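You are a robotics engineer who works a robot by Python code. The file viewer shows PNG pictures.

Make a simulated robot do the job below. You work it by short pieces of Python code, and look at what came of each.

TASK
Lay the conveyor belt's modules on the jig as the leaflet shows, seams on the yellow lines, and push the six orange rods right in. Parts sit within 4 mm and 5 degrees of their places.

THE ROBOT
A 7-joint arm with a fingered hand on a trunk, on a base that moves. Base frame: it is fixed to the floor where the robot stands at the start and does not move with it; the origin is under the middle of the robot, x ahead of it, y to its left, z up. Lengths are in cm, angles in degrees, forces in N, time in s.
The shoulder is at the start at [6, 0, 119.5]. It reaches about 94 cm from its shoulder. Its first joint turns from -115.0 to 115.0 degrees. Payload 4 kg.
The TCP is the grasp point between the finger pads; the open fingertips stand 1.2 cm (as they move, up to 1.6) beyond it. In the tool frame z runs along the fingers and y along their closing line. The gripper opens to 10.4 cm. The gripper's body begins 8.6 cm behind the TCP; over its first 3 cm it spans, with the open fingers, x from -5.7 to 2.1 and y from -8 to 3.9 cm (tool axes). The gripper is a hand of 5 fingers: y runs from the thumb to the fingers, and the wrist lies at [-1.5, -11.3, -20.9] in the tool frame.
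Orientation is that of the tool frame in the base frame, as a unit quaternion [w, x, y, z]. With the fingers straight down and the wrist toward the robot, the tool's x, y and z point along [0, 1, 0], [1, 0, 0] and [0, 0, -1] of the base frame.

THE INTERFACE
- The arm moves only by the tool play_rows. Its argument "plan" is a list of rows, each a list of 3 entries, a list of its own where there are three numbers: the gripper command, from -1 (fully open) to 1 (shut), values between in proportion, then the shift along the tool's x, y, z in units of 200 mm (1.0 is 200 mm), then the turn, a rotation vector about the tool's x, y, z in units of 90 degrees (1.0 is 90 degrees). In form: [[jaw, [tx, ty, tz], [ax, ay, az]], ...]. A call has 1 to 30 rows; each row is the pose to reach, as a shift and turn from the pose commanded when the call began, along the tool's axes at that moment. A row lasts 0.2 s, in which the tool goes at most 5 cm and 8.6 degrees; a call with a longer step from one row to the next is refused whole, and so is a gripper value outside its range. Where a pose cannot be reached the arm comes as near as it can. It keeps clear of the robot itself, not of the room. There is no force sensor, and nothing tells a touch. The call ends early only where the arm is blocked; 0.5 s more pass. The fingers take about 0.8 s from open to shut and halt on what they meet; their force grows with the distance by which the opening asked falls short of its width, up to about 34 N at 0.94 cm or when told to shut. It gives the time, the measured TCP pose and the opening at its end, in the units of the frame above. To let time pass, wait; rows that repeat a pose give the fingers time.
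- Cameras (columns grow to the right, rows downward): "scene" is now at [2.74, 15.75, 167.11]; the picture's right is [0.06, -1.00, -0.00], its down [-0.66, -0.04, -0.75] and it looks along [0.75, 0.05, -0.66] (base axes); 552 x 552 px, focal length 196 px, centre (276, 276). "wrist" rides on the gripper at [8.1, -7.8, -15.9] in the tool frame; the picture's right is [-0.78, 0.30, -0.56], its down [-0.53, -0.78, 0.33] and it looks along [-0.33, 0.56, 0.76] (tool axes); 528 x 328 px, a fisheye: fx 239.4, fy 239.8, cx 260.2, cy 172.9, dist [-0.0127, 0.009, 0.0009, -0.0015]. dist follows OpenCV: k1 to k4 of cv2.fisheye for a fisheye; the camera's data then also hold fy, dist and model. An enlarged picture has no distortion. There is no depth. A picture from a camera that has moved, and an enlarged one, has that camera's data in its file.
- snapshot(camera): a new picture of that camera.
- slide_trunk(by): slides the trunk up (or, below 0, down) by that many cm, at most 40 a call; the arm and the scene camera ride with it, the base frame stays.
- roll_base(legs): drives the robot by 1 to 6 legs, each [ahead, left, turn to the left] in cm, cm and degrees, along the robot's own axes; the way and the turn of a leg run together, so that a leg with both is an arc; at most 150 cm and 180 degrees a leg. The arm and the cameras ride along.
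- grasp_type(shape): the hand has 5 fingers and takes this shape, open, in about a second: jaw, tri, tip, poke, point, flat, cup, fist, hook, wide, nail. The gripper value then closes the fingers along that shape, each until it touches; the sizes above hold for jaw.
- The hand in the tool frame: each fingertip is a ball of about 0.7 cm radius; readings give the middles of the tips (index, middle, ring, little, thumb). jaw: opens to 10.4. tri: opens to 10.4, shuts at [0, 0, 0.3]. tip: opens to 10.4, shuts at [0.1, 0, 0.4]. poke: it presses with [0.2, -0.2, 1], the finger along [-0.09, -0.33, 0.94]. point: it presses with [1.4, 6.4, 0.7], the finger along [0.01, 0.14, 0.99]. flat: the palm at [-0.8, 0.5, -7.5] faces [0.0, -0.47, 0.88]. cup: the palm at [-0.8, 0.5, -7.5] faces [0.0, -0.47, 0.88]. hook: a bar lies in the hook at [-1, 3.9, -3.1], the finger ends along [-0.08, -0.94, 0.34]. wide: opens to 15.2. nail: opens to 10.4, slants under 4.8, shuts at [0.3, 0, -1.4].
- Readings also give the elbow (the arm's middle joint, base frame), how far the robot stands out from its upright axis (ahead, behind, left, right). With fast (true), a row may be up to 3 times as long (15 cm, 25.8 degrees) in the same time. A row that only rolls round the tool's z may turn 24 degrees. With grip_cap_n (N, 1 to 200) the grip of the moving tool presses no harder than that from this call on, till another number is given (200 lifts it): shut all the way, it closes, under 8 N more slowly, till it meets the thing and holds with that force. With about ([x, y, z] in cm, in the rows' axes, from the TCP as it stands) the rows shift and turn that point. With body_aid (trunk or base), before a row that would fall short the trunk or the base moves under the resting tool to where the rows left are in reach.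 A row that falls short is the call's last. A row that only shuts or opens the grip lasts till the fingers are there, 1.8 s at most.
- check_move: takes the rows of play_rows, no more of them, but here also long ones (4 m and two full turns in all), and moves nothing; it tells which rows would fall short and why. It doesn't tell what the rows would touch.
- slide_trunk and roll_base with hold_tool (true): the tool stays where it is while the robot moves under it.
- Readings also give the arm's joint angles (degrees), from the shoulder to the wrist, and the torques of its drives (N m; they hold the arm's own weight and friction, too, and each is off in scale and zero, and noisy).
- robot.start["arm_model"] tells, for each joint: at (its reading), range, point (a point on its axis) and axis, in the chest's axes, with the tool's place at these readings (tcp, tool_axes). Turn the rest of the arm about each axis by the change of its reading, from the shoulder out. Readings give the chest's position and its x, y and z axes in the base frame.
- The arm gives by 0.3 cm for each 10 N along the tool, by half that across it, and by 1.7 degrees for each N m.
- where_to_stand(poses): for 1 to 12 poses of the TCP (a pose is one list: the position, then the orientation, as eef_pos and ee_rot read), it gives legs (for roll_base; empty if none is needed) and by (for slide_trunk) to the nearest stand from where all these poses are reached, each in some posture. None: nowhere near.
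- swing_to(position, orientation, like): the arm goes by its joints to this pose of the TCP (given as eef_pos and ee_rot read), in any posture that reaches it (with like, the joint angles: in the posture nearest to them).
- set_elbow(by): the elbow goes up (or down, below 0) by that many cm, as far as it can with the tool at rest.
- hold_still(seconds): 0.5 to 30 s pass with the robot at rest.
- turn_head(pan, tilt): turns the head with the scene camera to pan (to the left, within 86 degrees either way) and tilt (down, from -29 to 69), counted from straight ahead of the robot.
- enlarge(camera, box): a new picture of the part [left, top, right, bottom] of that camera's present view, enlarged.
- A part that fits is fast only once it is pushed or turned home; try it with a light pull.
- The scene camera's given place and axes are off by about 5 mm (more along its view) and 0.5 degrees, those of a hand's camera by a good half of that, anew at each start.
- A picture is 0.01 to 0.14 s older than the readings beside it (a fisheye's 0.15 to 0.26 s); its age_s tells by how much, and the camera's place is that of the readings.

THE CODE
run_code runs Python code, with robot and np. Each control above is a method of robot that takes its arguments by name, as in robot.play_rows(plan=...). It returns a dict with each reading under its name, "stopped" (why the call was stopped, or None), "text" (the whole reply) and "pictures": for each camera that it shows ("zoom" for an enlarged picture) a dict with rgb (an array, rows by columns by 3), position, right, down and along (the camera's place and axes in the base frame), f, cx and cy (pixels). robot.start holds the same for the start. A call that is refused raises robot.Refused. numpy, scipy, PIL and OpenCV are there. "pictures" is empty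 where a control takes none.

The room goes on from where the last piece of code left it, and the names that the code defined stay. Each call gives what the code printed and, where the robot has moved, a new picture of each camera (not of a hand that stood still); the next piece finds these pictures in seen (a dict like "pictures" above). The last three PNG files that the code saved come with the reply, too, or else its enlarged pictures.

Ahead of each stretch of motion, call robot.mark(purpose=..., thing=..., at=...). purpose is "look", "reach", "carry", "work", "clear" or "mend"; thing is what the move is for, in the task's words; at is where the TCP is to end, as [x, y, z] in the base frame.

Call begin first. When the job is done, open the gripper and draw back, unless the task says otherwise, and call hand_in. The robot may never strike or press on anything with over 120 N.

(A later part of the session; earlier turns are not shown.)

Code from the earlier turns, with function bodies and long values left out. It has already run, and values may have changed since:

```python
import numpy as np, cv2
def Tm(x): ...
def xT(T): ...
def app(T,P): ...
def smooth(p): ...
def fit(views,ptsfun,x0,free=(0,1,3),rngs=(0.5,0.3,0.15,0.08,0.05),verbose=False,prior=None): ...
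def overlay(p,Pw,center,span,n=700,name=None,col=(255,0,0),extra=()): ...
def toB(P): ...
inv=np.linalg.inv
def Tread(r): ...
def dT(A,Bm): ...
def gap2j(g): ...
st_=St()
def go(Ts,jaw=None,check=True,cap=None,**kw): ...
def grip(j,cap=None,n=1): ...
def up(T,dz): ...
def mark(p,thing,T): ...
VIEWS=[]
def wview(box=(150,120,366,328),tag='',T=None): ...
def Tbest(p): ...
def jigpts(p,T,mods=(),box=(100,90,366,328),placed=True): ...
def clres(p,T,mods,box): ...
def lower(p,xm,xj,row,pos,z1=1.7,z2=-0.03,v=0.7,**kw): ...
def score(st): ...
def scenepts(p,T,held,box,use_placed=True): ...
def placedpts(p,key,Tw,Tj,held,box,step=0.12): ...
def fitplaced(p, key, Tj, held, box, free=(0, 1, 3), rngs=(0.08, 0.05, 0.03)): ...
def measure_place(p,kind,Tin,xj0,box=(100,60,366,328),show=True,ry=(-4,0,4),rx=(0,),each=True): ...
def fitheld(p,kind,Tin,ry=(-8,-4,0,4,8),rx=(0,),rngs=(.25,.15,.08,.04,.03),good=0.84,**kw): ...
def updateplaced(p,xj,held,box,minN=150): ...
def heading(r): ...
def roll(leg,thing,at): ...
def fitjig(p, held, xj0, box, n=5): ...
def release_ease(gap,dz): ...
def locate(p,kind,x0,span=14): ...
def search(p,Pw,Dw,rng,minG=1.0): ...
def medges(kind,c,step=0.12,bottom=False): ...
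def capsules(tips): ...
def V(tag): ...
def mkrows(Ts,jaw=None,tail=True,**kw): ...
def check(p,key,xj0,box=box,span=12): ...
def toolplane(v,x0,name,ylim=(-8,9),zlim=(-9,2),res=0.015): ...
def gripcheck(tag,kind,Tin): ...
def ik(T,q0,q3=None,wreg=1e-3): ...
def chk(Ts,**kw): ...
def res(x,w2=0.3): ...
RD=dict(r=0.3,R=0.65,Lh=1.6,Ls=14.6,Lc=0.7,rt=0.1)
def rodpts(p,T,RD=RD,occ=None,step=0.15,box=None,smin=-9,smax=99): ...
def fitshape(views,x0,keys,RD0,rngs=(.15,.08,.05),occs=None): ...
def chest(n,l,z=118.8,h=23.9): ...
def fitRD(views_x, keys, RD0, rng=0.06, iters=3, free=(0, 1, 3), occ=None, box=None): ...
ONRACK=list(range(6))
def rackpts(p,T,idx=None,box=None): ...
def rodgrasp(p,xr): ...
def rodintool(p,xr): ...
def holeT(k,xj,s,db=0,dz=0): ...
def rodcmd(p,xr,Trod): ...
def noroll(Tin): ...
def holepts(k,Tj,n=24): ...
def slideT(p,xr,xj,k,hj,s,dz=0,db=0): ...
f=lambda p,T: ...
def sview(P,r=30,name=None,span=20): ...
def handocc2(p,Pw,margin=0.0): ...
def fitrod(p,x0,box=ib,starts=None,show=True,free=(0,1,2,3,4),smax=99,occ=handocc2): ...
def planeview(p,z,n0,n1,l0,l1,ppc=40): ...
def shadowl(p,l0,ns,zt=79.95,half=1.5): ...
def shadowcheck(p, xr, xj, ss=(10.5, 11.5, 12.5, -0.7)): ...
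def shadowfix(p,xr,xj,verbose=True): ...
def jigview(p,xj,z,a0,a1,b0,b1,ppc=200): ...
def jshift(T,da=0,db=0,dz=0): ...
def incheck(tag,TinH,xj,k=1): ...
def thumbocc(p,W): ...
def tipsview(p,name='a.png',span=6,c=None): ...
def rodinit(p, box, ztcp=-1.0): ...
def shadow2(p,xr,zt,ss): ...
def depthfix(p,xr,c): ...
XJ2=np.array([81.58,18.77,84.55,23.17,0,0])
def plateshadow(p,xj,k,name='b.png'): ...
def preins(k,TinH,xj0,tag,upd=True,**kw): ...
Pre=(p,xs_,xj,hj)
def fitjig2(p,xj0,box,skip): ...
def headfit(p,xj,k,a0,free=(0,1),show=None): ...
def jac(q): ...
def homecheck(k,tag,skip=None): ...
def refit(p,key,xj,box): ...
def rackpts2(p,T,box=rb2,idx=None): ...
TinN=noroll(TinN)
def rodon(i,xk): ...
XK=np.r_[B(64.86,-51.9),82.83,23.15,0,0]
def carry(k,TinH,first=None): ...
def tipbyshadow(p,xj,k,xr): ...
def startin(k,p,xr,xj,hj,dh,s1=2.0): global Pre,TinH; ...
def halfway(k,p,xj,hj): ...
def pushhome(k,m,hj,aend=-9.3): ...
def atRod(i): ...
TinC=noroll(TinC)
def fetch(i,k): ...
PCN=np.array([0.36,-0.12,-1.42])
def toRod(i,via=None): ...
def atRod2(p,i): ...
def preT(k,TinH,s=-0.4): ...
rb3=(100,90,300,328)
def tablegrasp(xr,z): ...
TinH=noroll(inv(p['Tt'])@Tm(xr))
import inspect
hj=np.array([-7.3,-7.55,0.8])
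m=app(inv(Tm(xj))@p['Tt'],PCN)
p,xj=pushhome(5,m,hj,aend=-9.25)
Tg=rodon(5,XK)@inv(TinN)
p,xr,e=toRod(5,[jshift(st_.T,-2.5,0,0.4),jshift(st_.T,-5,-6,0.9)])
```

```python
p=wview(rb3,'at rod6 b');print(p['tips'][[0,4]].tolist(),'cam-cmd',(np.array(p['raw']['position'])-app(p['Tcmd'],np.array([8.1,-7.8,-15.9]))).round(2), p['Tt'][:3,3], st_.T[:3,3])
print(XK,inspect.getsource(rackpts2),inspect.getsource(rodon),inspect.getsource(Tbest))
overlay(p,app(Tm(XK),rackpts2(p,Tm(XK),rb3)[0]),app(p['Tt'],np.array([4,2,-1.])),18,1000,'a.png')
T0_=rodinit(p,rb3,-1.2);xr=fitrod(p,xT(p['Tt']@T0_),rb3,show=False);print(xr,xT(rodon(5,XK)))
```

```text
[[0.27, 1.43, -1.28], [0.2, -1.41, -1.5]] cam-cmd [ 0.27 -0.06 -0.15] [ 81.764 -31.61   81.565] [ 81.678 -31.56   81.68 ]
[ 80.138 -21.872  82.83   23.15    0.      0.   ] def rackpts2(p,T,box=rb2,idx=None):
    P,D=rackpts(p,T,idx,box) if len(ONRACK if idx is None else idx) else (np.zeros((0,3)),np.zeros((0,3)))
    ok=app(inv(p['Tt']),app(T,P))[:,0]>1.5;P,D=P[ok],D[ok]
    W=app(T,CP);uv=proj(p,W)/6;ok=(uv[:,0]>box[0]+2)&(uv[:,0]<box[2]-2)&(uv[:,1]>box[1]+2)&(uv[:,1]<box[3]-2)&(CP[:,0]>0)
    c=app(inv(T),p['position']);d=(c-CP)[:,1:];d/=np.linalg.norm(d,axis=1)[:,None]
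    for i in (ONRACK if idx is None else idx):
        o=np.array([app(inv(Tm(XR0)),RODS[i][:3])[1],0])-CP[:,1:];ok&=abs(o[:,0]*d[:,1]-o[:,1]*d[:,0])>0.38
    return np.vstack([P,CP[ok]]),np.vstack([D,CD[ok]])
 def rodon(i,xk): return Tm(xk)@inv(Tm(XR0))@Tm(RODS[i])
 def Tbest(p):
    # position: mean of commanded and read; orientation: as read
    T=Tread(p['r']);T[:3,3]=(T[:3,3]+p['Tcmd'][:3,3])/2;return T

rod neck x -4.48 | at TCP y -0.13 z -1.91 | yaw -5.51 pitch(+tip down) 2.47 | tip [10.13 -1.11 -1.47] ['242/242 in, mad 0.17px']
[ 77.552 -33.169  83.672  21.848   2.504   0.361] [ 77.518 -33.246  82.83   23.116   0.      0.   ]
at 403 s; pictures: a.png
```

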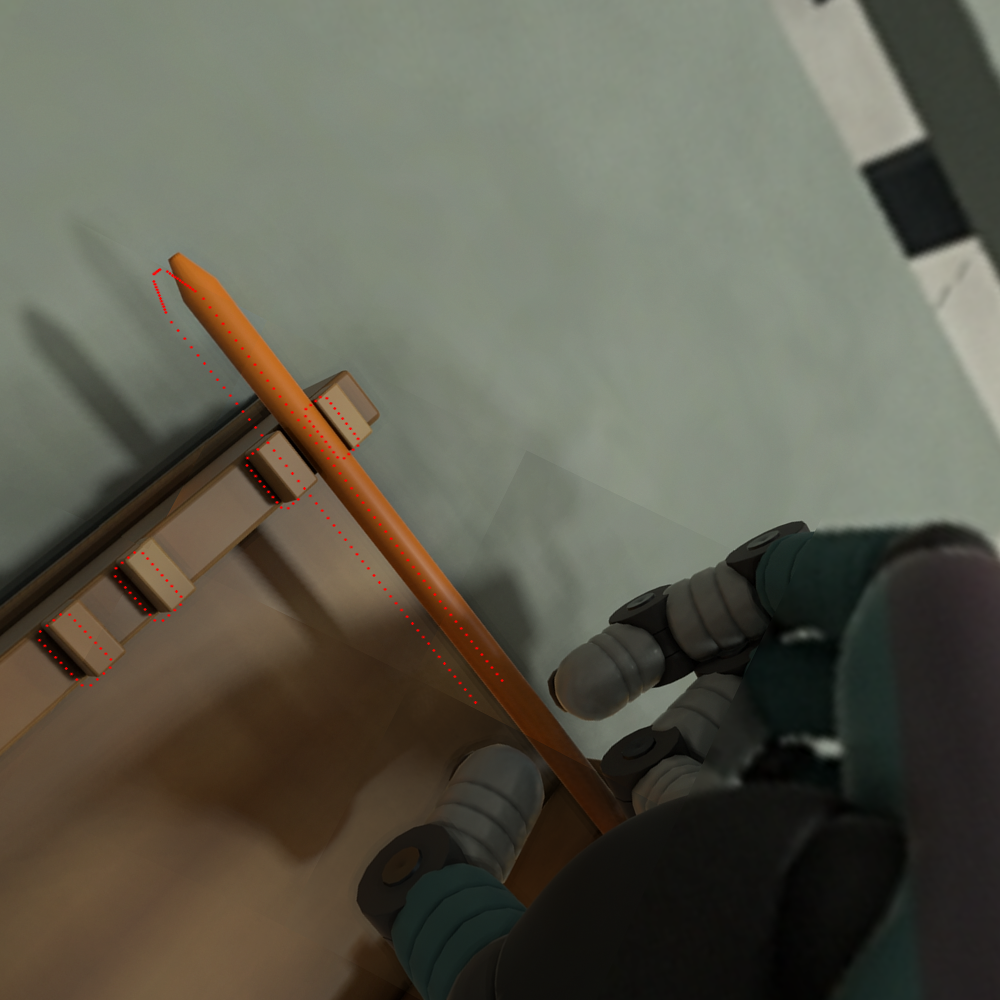

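```python
res=[]
for dl,dz in[(-.3,0),(-.2,.2),(-.1,.4),(0,.6),(-.4,-.2)]:
    x0=XK.copy();x0[:3]+=Tm(XK)[:3,:3]@np.array([0,dl,dz]);x0[4:]=[-0.15,0.2]
    x1,st=fit([p],lambda p,T:rackpts2(p,T,rb3),x0,free=(0,1,2,3),rngs=(.15,.08,.05,.04));print(dl,dz,x1,st);res.append((score(st),x1))
x1=max(res,key=lambda a:a[0])[1]
x2,st=fit([p],lambda p,T:rackpts2(p,T,rb3),x1,free=range(6),rngs=(.06,.04));print(x2,st)
x3,st=fit([p],lambda p,T:(lambda P,D:(P[abs(P[:,2]-0.1)<1e-6],D[abs(P[:,2]-0.1)<1e-6]))(*rackpts2(p,T,rb3)),x1,free=(0,1,2,3),rngs=(.08,.05));print('cleats only',x3,st)
for x_ in(x1,x2,x3):
    xr=xT(rodon(5,x_));xr,st=fit([p],lambda p,T:rodpts(p,T,dict(RD,r=.294),occ=handocc2,box=rb3),xr,free=(0,1,3),rngs=(.15,.1,.05));print(rodintool(p,xr),st)
for z in(82.6,82.8,83.0,83.2,83.4):
    xr=xT(rodon(5,x1));xr[2]=z;xr[4:]=0;xr,st=fit([p],lambda p,T:rodpts(p,T,dict(RD,r=.294),occ=handocc2,box=rb3),xr,free=(0,1,3),rngs=(.3,.15,.1,.05));print(z,rodintool(p,xr),st)
overlay(p,app(Tm(x1),rackpts2(p,Tm(x1),rb3)[0]),app(p['Tt'],np.array([4,2,-1.])),18,1100,'a.png')
```

```text
-0.3 0 [ 80.26  -22.016  83.22   23.113  -0.15    0.2  ] ['208/282 in, mad 0.56px']
-0.2 0.2 [ 80.262 -22.015  83.22   23.113  -0.15    0.2  ] ['209/282 in, mad 0.57px']
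-0.1 0.4 [ 80.257 -22.016  83.22   23.101  -0.15    0.2  ] ['217/282 in, mad 0.52px']
0 0.6 [ 80.221 -21.929  83.424  23.172  -0.15    0.2  ] ['176/281 in, mad 0.67px']
-0.4 -0.2 [ 80.306 -22.185  82.888  23.259  -0.15    0.2  ] ['187/293 in, mad 0.68px']
[ 80.258 -22.006  83.148  23.003   0.157  -0.405] ['220/283 in, mad 0.38px']
cleats only [ 80.254 -22.01   83.089  23.086  -0.15    0.2  ] ['99/148 in, mad 0.76px']
neck x -4.48 | at TCP y 0.01 z -1.62 | yaw -6.79 pitch(+tip down) -0.17 | tip [10.1  -1.19 -1.65] ['130/130 in, mad 0.24px']
neck x -4.49 | at TCP y -0.01 z -1.66 | yaw -6.64 pitch(+tip down) 0.13 | tip [10.1  -1.19 -1.63] ['130/130 in, mad 0.26px']
neck x -4.47 | at TCP y 0.07 z -1.49 | yaw -6.79 pitch(+tip down) -0.17 | tip [10.12 -1.13 -1.52] ['130/130 in, mad 0.15px']
82.6 neck x -4.43 | at TCP y 0.15 z -1.04 | yaw -7.48 pitch(+tip down) -0.02 | tip [10.13 -1.18 -1.04] ['76/131 in, mad 0.63px']
82.8 neck x -4.43 | at TCP y 0.20 z -1.24 | yaw -6.71 pitch(+tip down) -0.02 | tip [10.16 -1.   -1.24] ['130/131 in, mad 0.43px']
83.0 neck x -4.46 | at TCP y 0.10 z -1.44 | yaw -6.72 pitch(+tip down) -0.02 | tip [10.13 -1.09 -1.44] ['131/131 in, mad 0.15px']
83.2 neck x -4.49 | at TCP y 0.00 z -1.64 | yaw -6.72 pitch(+tip down) -0.02 | tip [10.1  -1.19 -1.64] ['130/130 in, mad 0.24px']
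83.4 neck x -4.51 | at TCP y -0.10 z -1.83 | yaw -6.72 pitch(+tip down) -0.02 | tip [10.07 -1.28 -1.84] ['129/130 in, mad 0.47px']
at 403 s; pictures: a.png
```

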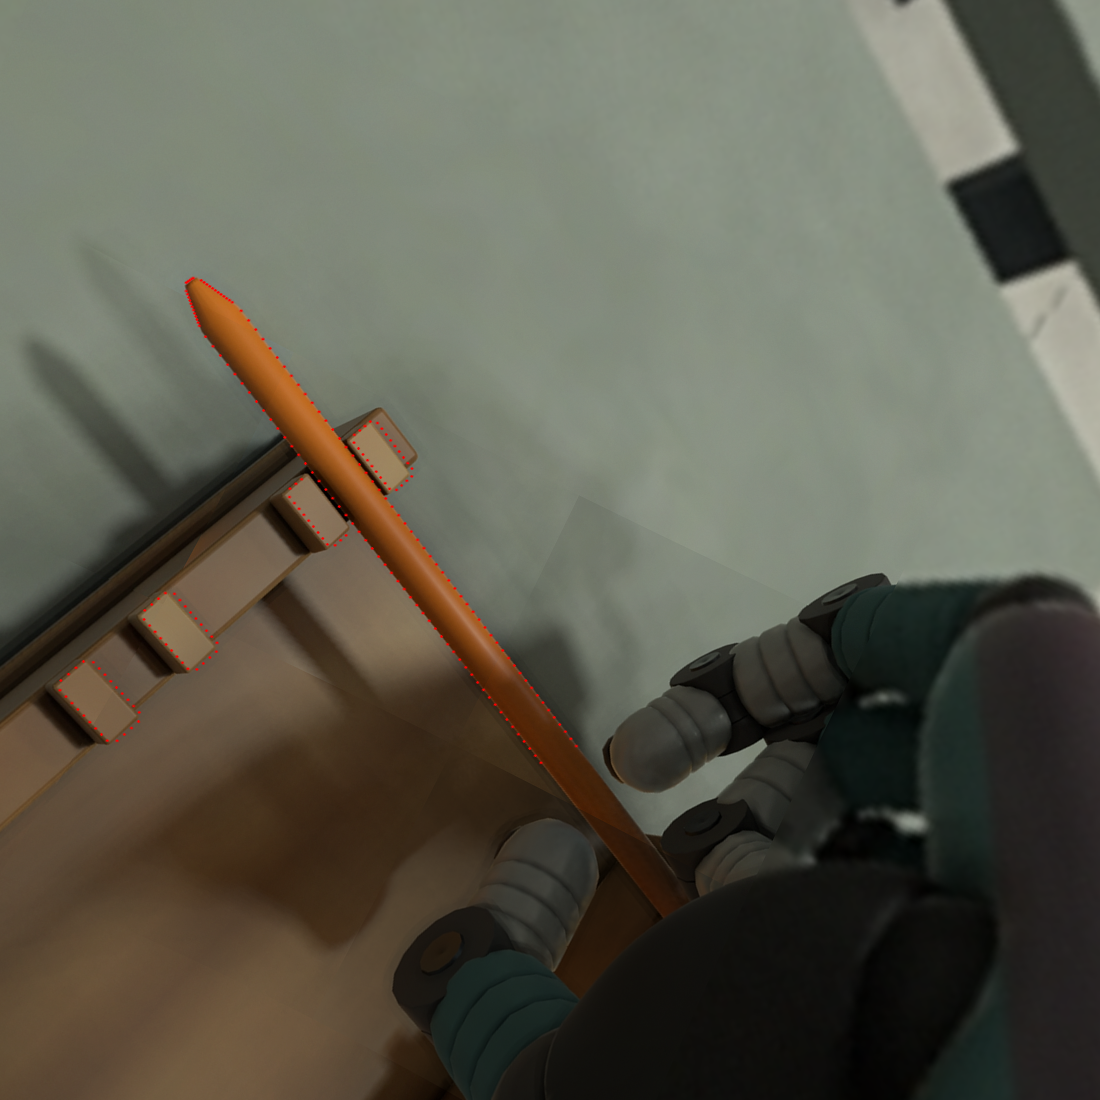

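```python
def zscan(q,i,zs=np.arange(-1.9,-0.7,0.1),box=rb3):
    out=[]
    for z in zs:
        T0_=rodinit(q,box,z);x=xT(q['Tt']@T0_);g=app(Tm(x),np.array([4.8,0,0]));x[4:]=0;x[2]=g[2]
        x,st=fit([q],lambda p,T:rodpts(p,T,dict(RD,r=.294),occ=handocc2,box=box),x,free=(0,1,3),rngs=(.2,.1,.05))
        out.append((float(st[0].split('mad ')[1][:-2]),score(st),rodintool(q,x)))
    return out
for v in VIEWS:
    if v['tag'].startswith('at rod'):
        q=dict(v);smooth(q)
        try:
            o=zscan(q,0);b=min([a for a in o if a[1]>0.9],key=lambda a:a[0]);print(v['tag'],v['Tcmd'][2,3].round(2),Tread(v['r'])[2,3].round(2),v['tips'][[0,4],2],b)
        except Exception as e: print(v['tag'],e)
```

```text
at rod1 min() iterable argument is empty
at rod2 81.68 81.97 [-1.4  -1.56] (0.16, 1.0, 'neck x -4.52 | at TCP y -0.09 z -1.10 | yaw -6.39 pitch(+tip down) 0.27 | tip [10.08 -1.22 -1.05]')
at rod3 81.68 81.91 [-1.42 -1.48] (0.16, 1.0, 'neck x -4.45 | at TCP y -0.07 z -0.90 | yaw -6.31 pitch(+tip down) 0.25 | tip [10.16 -1.19 -0.86]')
at rod3 81.6 81.55 [-1.34 -1.48] (0.18, 1.0, 'neck x -4.55 | at TCP y -0.03 z -1.30 | yaw -6.35 pitch(+tip down) 0.30 | tip [10.05 -1.14 -1.25]')
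at rod4 81.68 81.63 [-1.39 -1.56] (0.15, 1.0, 'neck x -4.48 | at TCP y -0.05 z -1.10 | yaw -6.62 pitch(+tip down) 0.03 | tip [10.11 -1.22 -1.09]')
at rod5 81.68 81.67 [-1.39 -1.49] (0.19, 1.0, 'neck x -4.45 | at TCP y 0.09 z -1.20 | yaw -6.61 pitch(+tip down) 0.03 | tip [10.14 -1.09 -1.19]')
at rod5b 81.68 81.67 [-1.39 -1.49] (0.17, 1.0, 'neck x -4.46 | at TCP y 0.04 z -1.30 | yaw -6.59 pitch(+tip down) 0.03 | tip [10.13 -1.13 -1.29]')
at rod6 81.68 81.45 [-1.28 -1.5 ] (0.15, 1.0, 'neck x -4.47 | at TCP y 0.07 z -1.50 | yaw -6.72 pitch(+tip down) -0.02 | tip [10.12 -1.12 -1.5 ]')
at rod6 b 81.68 81.45 [-1.28 -1.5 ] (0.13, 1.0, 'neck x -4.47 | at TCP y 0.07 z -1.50 | yaw -6.72 pitch(+tip down) -0.02 | tip [10.12 -1.12 -1.5 ]')
at 403 s; pictures: none, as the robot has not moved
```

```python
T_=up(st_.T,0.17);mark('reach','orange rod',T_)
go([T_],jaw=gap2j(1.05),v=0.5,tail=False)
p=wview(rb3,'at rod6 c');print(p['tips'][[0,4]].tolist())
o=zscan(p,5);print(min([a for a in o if a[1]>0.9],key=lambda a:a[0]))
x3b,st=fit([p],lambda p,T:(lambda P,D:(P[abs(P[:,2]-0.1)<1e-6],D[abs(P[:,2]-0.1)<1e-6]))(*rackpts2(p,T,rb3)),x3,free=(0,1,2,3),rngs=(.12,.08,.05));print('cleats only',x3b,st)
xr=xT(rodon(5,x3b));xr,st=fit([p],lambda p,T:rodpts(p,T,dict(RD,r=.294),occ=handocc2,box=rb3),xr,free=(0,1,3),rngs=(.15,.1,.05));print(rodintool(p,xr),st)
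overlay(p,app(Tm(x3b),rackpts2(p,Tm(x3b),rb3)[0]),app(p['Tt'],np.array([4,2,-1.])),18,900,'a.png')
```

```text
rows 1 t 403.7 stopped None read-cmd [ 0.03 -0.04 -0.19  0.32  0.16  0.21] gap 1.05 q [47.1, 73.7, 21.4, 69.6, -82.9, 49.0, 118.3]
[[0.35, 1.23, -1.26], [0.22, -1.24, -1.53]]
(0.12, 1.0, 'neck x -4.43 | at TCP y 0.10 z -1.30 | yaw -6.72 pitch(+tip down) -0.02 | tip [10.16 -1.1  -1.3 ]')
cleats only [ 80.227 -22.016  83.09   23.388  -0.15    0.2  ] ['106/151 in, mad 0.86px']
neck x -4.43 | at TCP y 0.10 z -1.30 | yaw -6.80 pitch(+tip down) -0.17 | tip [10.15 -1.11 -1.33] ['131/131 in, mad 0.12px']
at 404 s; pictures: scene, wrist, a.png
```

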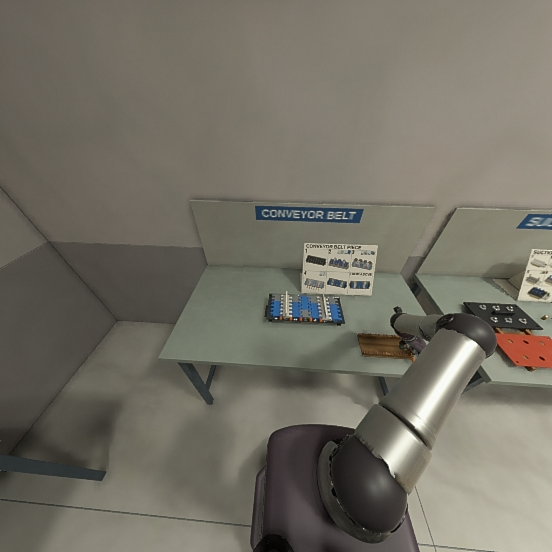

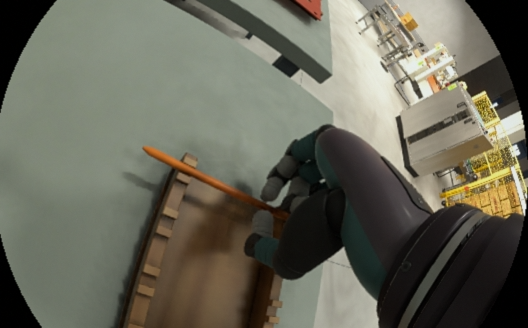

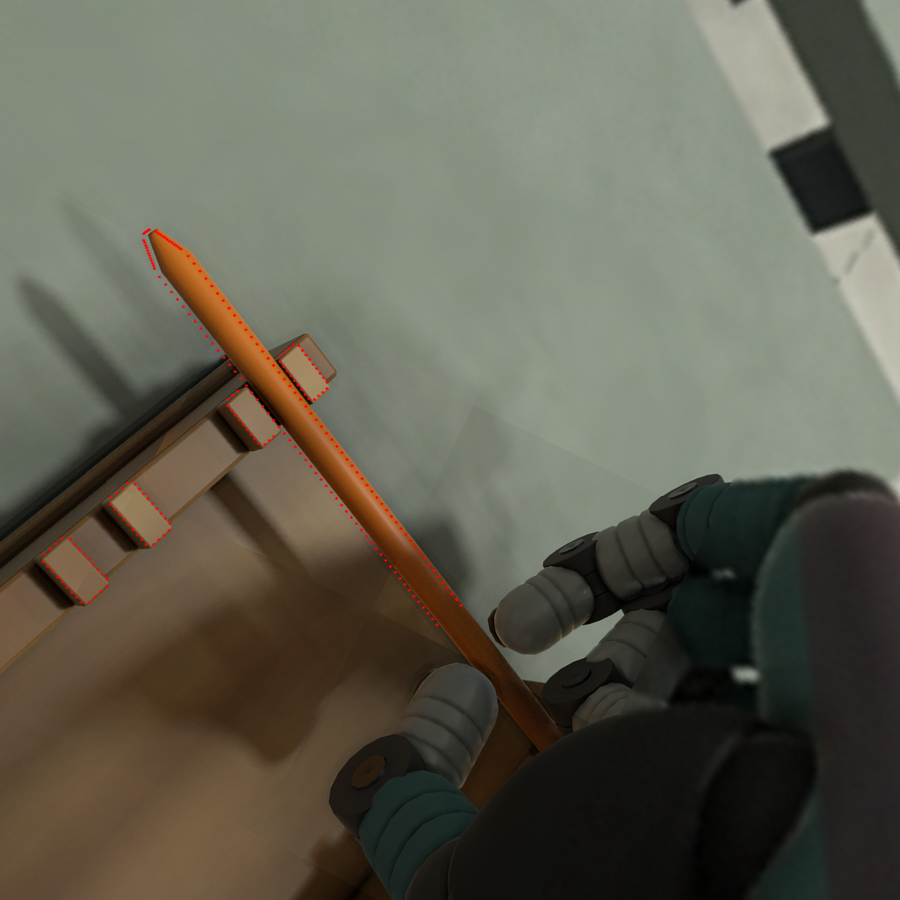

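```python
TinC3=TinH.copy();TinC3[0,3]=-4.43;print(TinC3.round(3),TinC.round(3))
Tp=preT(6,TinC3,-0.3);Ta=preT(6,TinC3,-2.0);print(Tp[:3,3])
path6=[up(st_.T,2.4),jshift(Ta,0,-2.5,0.1),jshift(Ta,0.4),Tp]
print(robot.check_move(plan=mkrows(path6,None,v=3.6,blend=0.7,vend=0.3,acc=0.7))['text'][:200])
mark('carry','orange rod',Tp)
r=grip(1,cap=3.5,n=1);ONRACK.remove(5)
go(path6,v=3.6,blend=0.7,vend=0.3,acc=0.7,check=False)
p,xr,xj,hj=preins(6,TinC3,XJ2,'pre6');dh=tipbyshadow(p,xj,6,xr);print(dh)
```

```text
[[ 0.991 -0.135 -0.013 -4.43 ]
 [-0.135 -0.991  0.002  0.561]
 [-0.013 -0.    -1.    -1.197]
 [ 0.     0.     0.     1.   ]] [[ 0.995 -0.101 -0.01  -4.425]
 [-0.101 -0.995  0.001  0.305]
 [-0.01  -0.    -1.    -1.032]
 [ 0.     0.     0.     1.   ]]
[69.856  0.108 84.115]
every row is in reach
fingertips at the last pose, as now bent (base frame): [[70.4, -1.0, 85.3], [68.9, 0.2, 88.7], [67.3, 0.0, 89.6], [66.1, -0.2, 90.3], [69.7, 1.3, 85.5]]
rows 1 t 405.0 stopped None read-cmd [ 0.05 -0.07 -0.17  0.32  0.16  0.21] gap 0.13 q [47.1, 73.7, 21.5, 69.6, -82.8, 49.0, 118.2]
tips [[0.41, 0.66, -1.3], [-0.82, -0.36, -5.17], [-2.55, -0.74, -5.96], [-3.59, -0.8, -6.6], [0.2, -1.03, -1.58]]
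rows 18 t 408.8 stopped None read-cmd [-0.25 -0.06 -0.   -0.03  0.07  0.59] gap 0.13 q [19.2, 67.1, 31.2, 89.9, -76.9, 69.2, 151.9]
[[0.4, 0.56, -1.27], [0.28, -0.98, -1.53]]
rod neck x -4.55 | at TCP y -0.14 z -1.11 | yaw -1.60 pitch(+tip down) 6.46 | tip [10.04 -0.42  0.03] ['241/241 in, mad 0.06px']
jig [81.659 18.864 84.606 23.09   0.059 -0.112] ['372/629 in, mad 0.81px']
   (7, 'Lf') [ 0.01 -0.07  0.    0.03] ['359/495 in, mad 0.76px']
   (7, 'Sb') [-0.03  0.02  0.    0.68] ['85/90 in, mad 0.37px']
   (6, 'Lb') [-0.01 -0.01  0.    0.66] ['114/199 in, mad 0.65px']
   (6, 'Sf') [ 0.08 -0.08  0.    0.46] ['304/450 in, mad 0.72px']
hole [ -7.36 -12.6    0.8 ] tip-hole [-0.96 -0.83 -1.5 ] rod yaw,pitch [-5.5   7.24]
table shadow [[0.6, -0.93, 68.05], [1.2, -0.94, 59.57], [1.8, -0.94, 22.4], [9.5, 0.28, 78.99], [10.5, 0.28, 83.54], [11.5, 0.26, 78.68], [12.5, 0.26, 74.39]]
camera in jig [-9.08 -5.75 15.29] view slope 0.466 light slope 0.455
no plate shadow 0
None
at 409 s; pictures: scene, wrist, a.png, b.png
```

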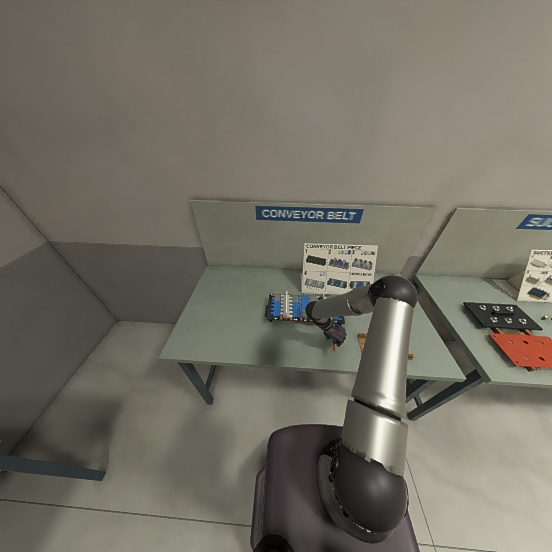

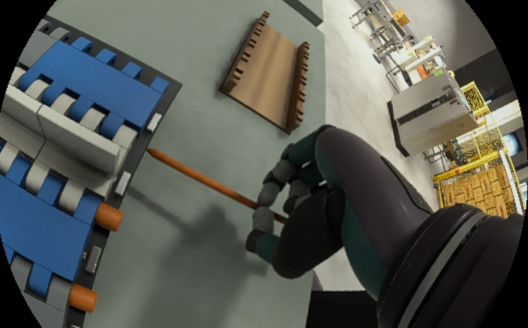

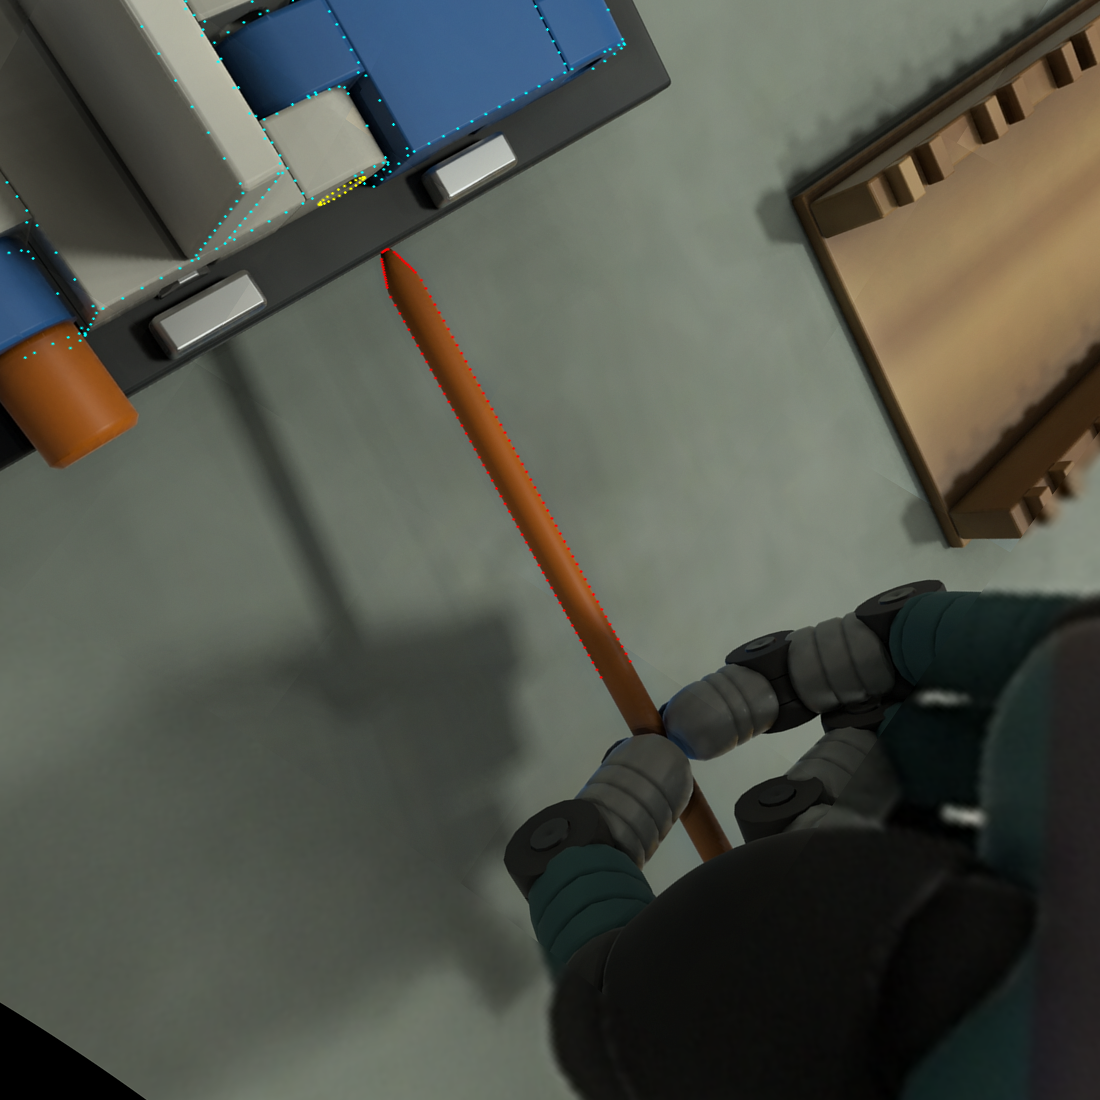

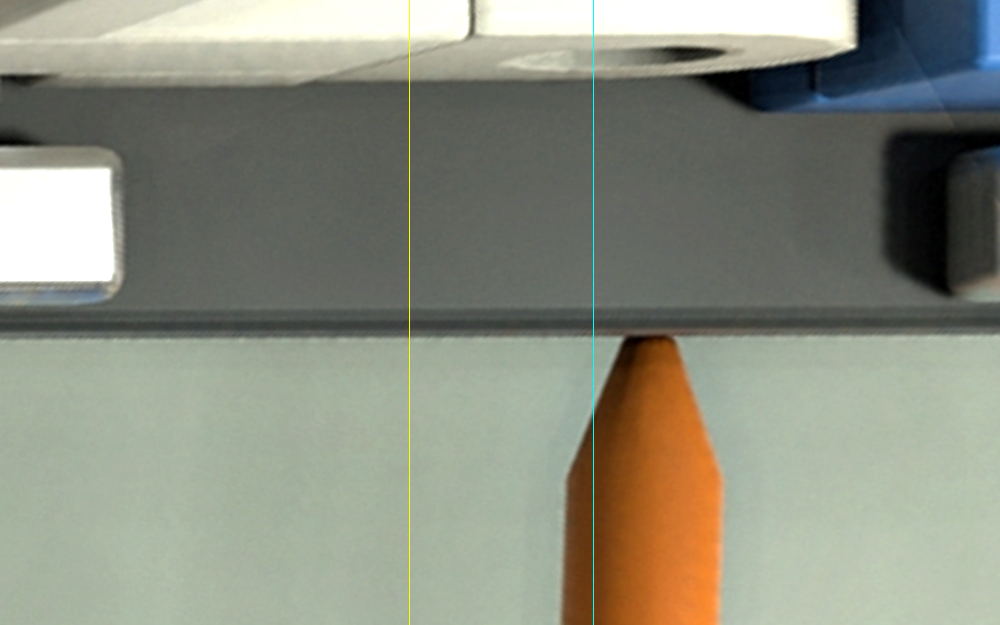

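```python
TinH6=noroll(inv(p['Tt'])@Tm(xr))
p,xr,xj,hj=preins(6,TinH6,xj,'pre6b',upd=False)
S=sview(p['Tt'][:3,3]);overlay(S,app(Tm(xr),rodpts(S,Tm(xr),RD)[0]),p['Tt'][:3,3],20,800,'c.png')
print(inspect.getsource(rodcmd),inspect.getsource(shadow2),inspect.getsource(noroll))
```

```text
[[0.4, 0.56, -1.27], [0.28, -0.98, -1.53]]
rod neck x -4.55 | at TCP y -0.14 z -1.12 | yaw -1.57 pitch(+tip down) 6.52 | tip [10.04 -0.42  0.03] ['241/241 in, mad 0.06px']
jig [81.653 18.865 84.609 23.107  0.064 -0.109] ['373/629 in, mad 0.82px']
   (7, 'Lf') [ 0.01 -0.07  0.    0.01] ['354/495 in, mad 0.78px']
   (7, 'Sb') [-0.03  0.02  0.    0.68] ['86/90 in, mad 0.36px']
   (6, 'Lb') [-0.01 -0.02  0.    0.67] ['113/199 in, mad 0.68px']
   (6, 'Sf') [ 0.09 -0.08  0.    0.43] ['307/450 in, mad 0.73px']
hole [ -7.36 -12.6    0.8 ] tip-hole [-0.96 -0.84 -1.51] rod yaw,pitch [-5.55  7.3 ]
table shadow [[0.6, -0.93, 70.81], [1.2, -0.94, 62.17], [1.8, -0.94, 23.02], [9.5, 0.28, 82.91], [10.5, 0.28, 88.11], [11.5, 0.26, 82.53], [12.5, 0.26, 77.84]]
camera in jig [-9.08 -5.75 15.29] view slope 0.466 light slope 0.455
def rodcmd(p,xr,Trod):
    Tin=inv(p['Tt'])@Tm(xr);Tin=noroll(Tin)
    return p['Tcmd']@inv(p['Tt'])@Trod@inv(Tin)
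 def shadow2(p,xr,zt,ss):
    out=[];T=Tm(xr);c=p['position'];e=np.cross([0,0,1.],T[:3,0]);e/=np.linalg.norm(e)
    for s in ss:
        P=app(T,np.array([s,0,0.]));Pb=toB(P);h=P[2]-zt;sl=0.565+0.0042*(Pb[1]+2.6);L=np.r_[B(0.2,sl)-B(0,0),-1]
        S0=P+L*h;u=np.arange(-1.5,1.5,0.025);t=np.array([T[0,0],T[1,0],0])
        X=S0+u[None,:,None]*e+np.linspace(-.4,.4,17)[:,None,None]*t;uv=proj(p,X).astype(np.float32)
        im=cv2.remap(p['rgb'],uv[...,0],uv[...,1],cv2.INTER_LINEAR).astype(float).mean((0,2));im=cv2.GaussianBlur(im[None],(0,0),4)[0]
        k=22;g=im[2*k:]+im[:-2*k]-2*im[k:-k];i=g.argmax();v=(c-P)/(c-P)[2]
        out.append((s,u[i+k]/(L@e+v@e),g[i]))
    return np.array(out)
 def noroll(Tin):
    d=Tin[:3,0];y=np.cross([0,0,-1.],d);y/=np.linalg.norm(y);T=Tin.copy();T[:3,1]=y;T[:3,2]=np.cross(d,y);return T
at 409 s; pictures: a.png, b.png, c.png
```

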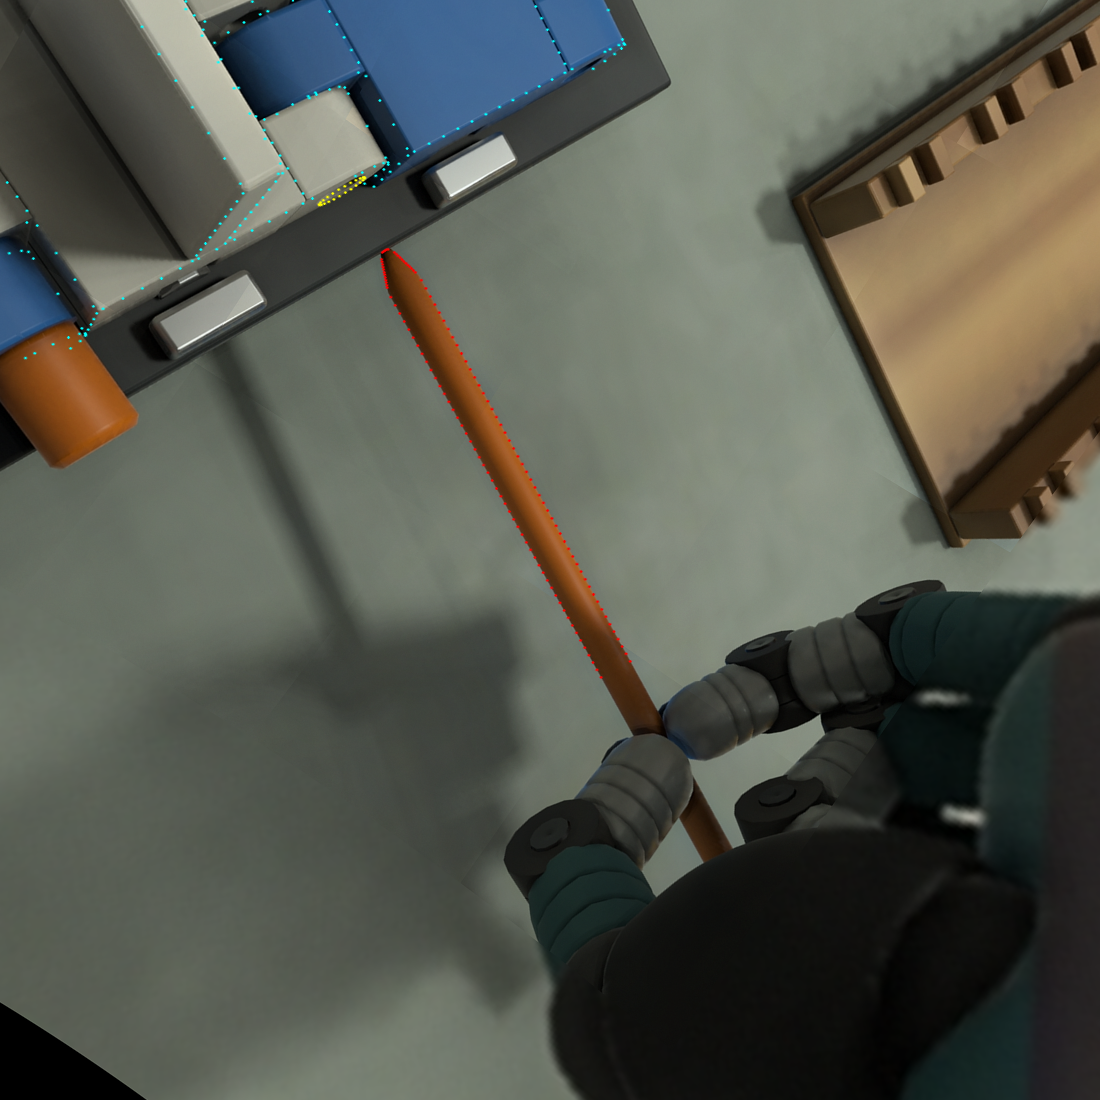

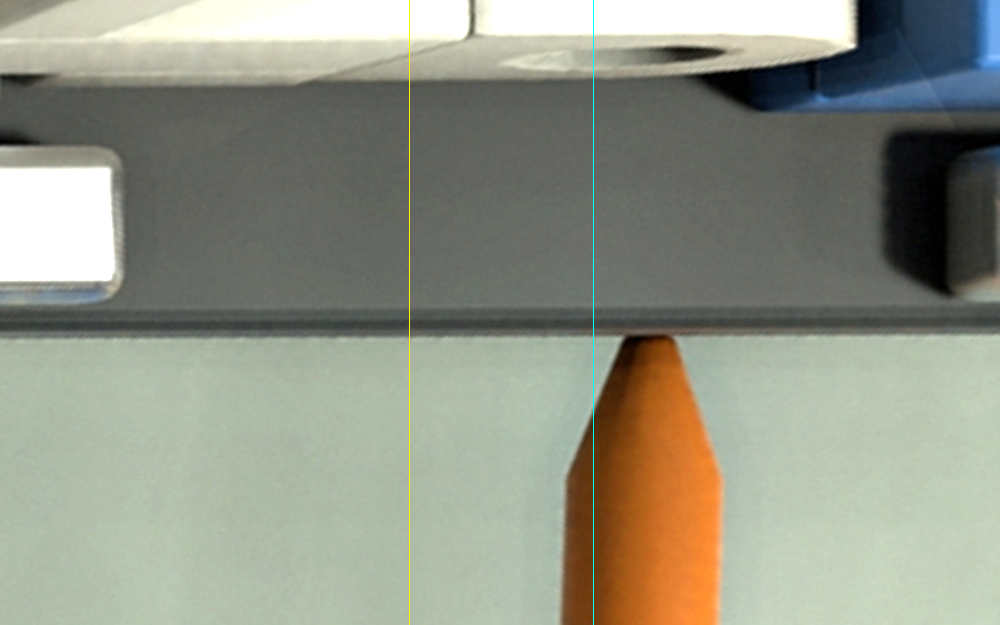

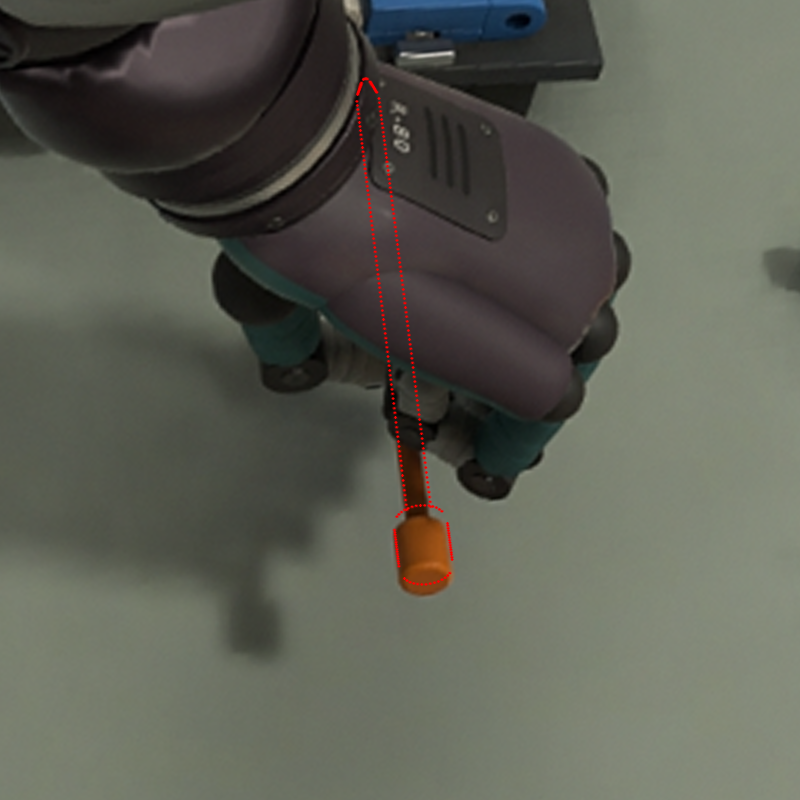

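```python
xs_=depthfix(p,xr,[0.2/14.69,-0.2]);R_=inv(Tm(xj))@Tm(xs_);print(app(R_,np.array([RD['Ls'],0,0])),xT(R_)[3:5],rodintool(p,xs_))
TinH=noroll(inv(p['Tt'])@Tm(xs_))
Tb=slideT(p,xs_,xj,6,hj,-0.5);Tc=slideT(p,xs_,xj,6,hj,-1.15)
print(dT(st_.T,Tc),dT(Tc,Tb))
mark('carry','orange rod',Tb)
go([Tc,Tb],v=0.8,w=3.0,blend=0.25,vend=0.25)
p,xr,xj,hj=preins(6,TinH,XJ2,'pre6c',upd=False);dh=tipbyshadow(p,xj,6,xr);print(dh)
```

```text
[ -8.321 -13.432  -0.705] [-5.163  6.509] neck x -4.57 | at TCP y -0.07 z -0.98 | yaw -1.96 pitch(+tip down) 5.73 | tip [10.04 -0.42  0.03]
[-0.266 -0.185  0.365  2.19  -6.122  5.17 ] [0.6   0.249 0.    0.    0.    0.   ]
rows 6 t 410.7 stopped None read-cmd [-0.18  0.06 -0.04  0.23  0.06  0.44] gap 0.14 q [19.2, 64.0, 29.2, 96.6, -85.0, 62.4, 159.1]
[[0.41, 0.62, -1.34], [0.28, -0.98, -1.53]]
rod neck x -4.63 | at TCP y -0.12 z -1.06 | yaw -0.46 pitch(+tip down) 8.87 | tip [ 9.88 -0.2   0.48] ['238/238 in, mad 0.07px']
jig [81.509 18.868 84.625 23.15   0.066  0.216] ['504/820 in, mad 0.80px']
   (7, 'Lf') [ 0.   -0.08  0.    0.11] ['424/505 in, mad 0.72px']
   (7, 'Sb') [-0.02 -0.02  0.    0.32] ['194/203 in, mad 0.56px']
   (6, 'Lb') [-0.04 -0.05  0.   -0.26] ['187/333 in, mad 0.62px']
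   (6, 'Sf') [ 0.09 -0.09  0.    0.36] ['339/447 in, mad 0.58px']
hole [ -7.36 -12.6    0.8 ] tip-hole [-0.59 -0.25 -0.41] rod yaw,pitch [-1.67  3.02]
table shadow [[0.6, -0.98, 66.58], [1.2, -0.99, 71.35], [1.8, -0.99, 41.65], [9.5, 0.42, 75.93], [10.5, 0.4, 76.57], [11.5, 0.4, 75.36], [12.5, 0.37, 75.91]]
camera in jig [-11.08  -5.01  16.57] view slope 0.475 light slope 0.455
plate shadow rows 33 sd 0.003 tip b -12.86 z 0.37 (fit z 0.39)
-0.019061814621864015
at 411 s; pictures: scene, wrist, a.png, b.png
```

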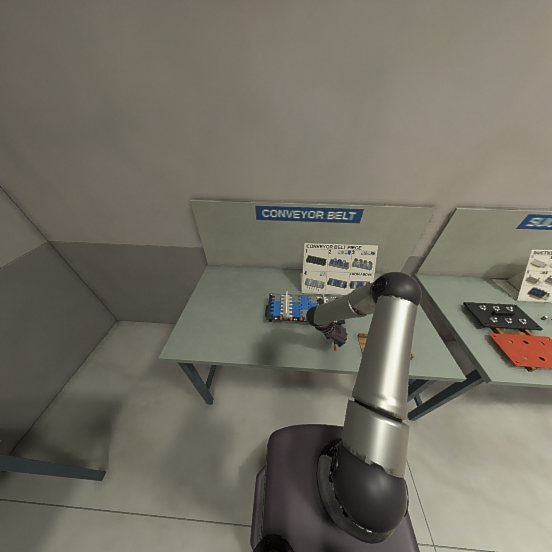

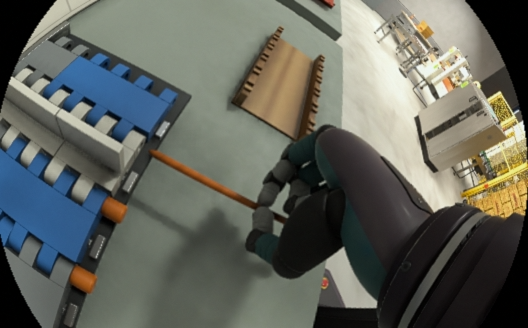

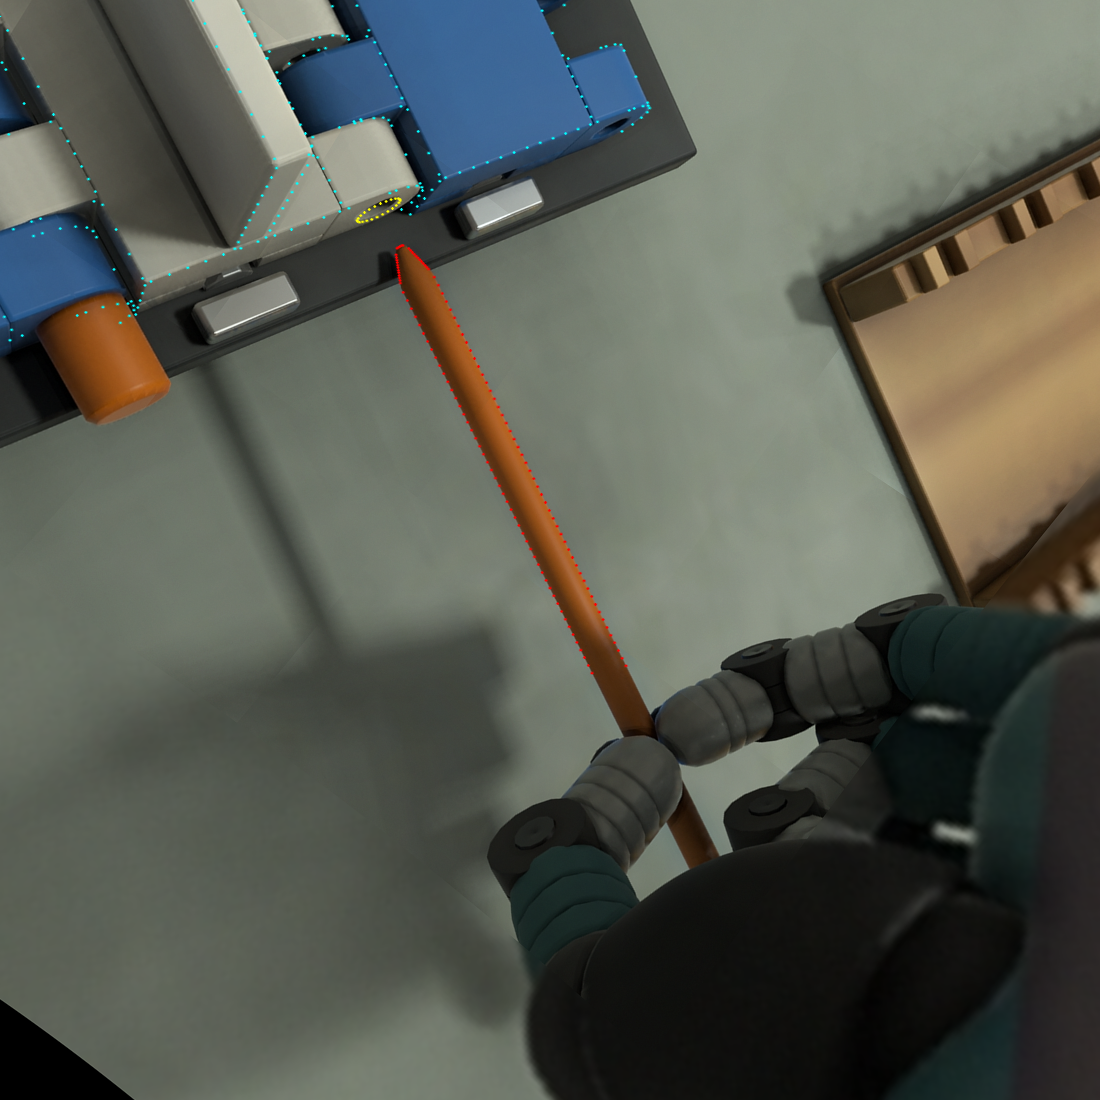

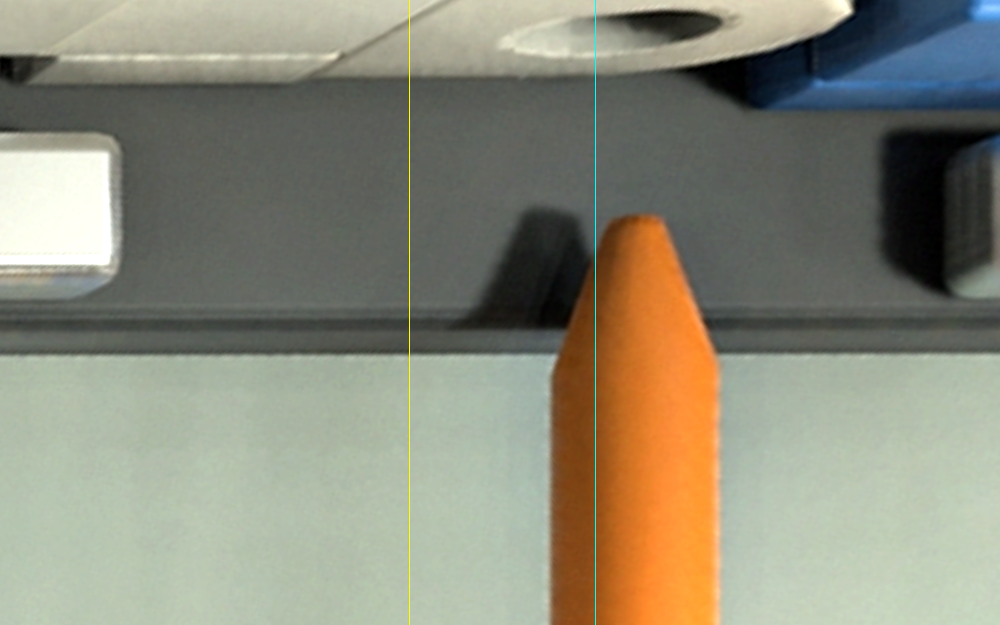

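```python
TinH6=noroll(inv(p['Tt'])@Tm(xr))
p,xr,xj,hj=preins(6,TinH6,xj,'pre6d',upd=False);dh=tipbyshadow(p,xj,6,xr);print(dh)
```

```text
[[0.41, 0.62, -1.34], [0.28, -0.98, -1.53]]
rod neck x -4.63 | at TCP y -0.12 z -1.06 | yaw -0.45 pitch(+tip down) 8.90 | tip [ 9.88 -0.2   0.48] ['238/238 in, mad 0.07px']
jig [81.507 18.868 84.629 23.152  0.059  0.227] ['516/820 in, mad 0.79px']
   (7, 'Lf') [ 0.   -0.08  0.    0.12] ['425/504 in, mad 0.71px']
   (7, 'Sb') [-0.02 -0.01  0.    0.32] ['193/203 in, mad 0.54px']
   (6, 'Lb') [-0.03 -0.05  0.   -0.23] ['183/333 in, mad 0.58px']
   (6, 'Sf') [ 0.09 -0.09  0.    0.38] ['337/447 in, mad 0.62px']
hole [ -7.36 -12.6    0.8 ] tip-hole [-0.59 -0.25 -0.41] rod yaw,pitch [-1.69  3.06]
table shadow [[0.6, -0.98, 60.29], [1.2, -0.99, 64.44], [1.8, -0.99, 37.65], [9.5, 0.42, 69.16], [10.5, 0.4, 69.85], [11.5, 0.4, 68.07], [12.5, 0.4, 68.9]]
camera in jig [-11.08  -5.01  16.56] view slope 0.475 light slope 0.455
plate shadow rows 34 sd 0.003 tip b -12.86 z 0.37 (fit z 0.39)
-0.019764182165329713
at 411 s; pictures: a.png, b.png
```

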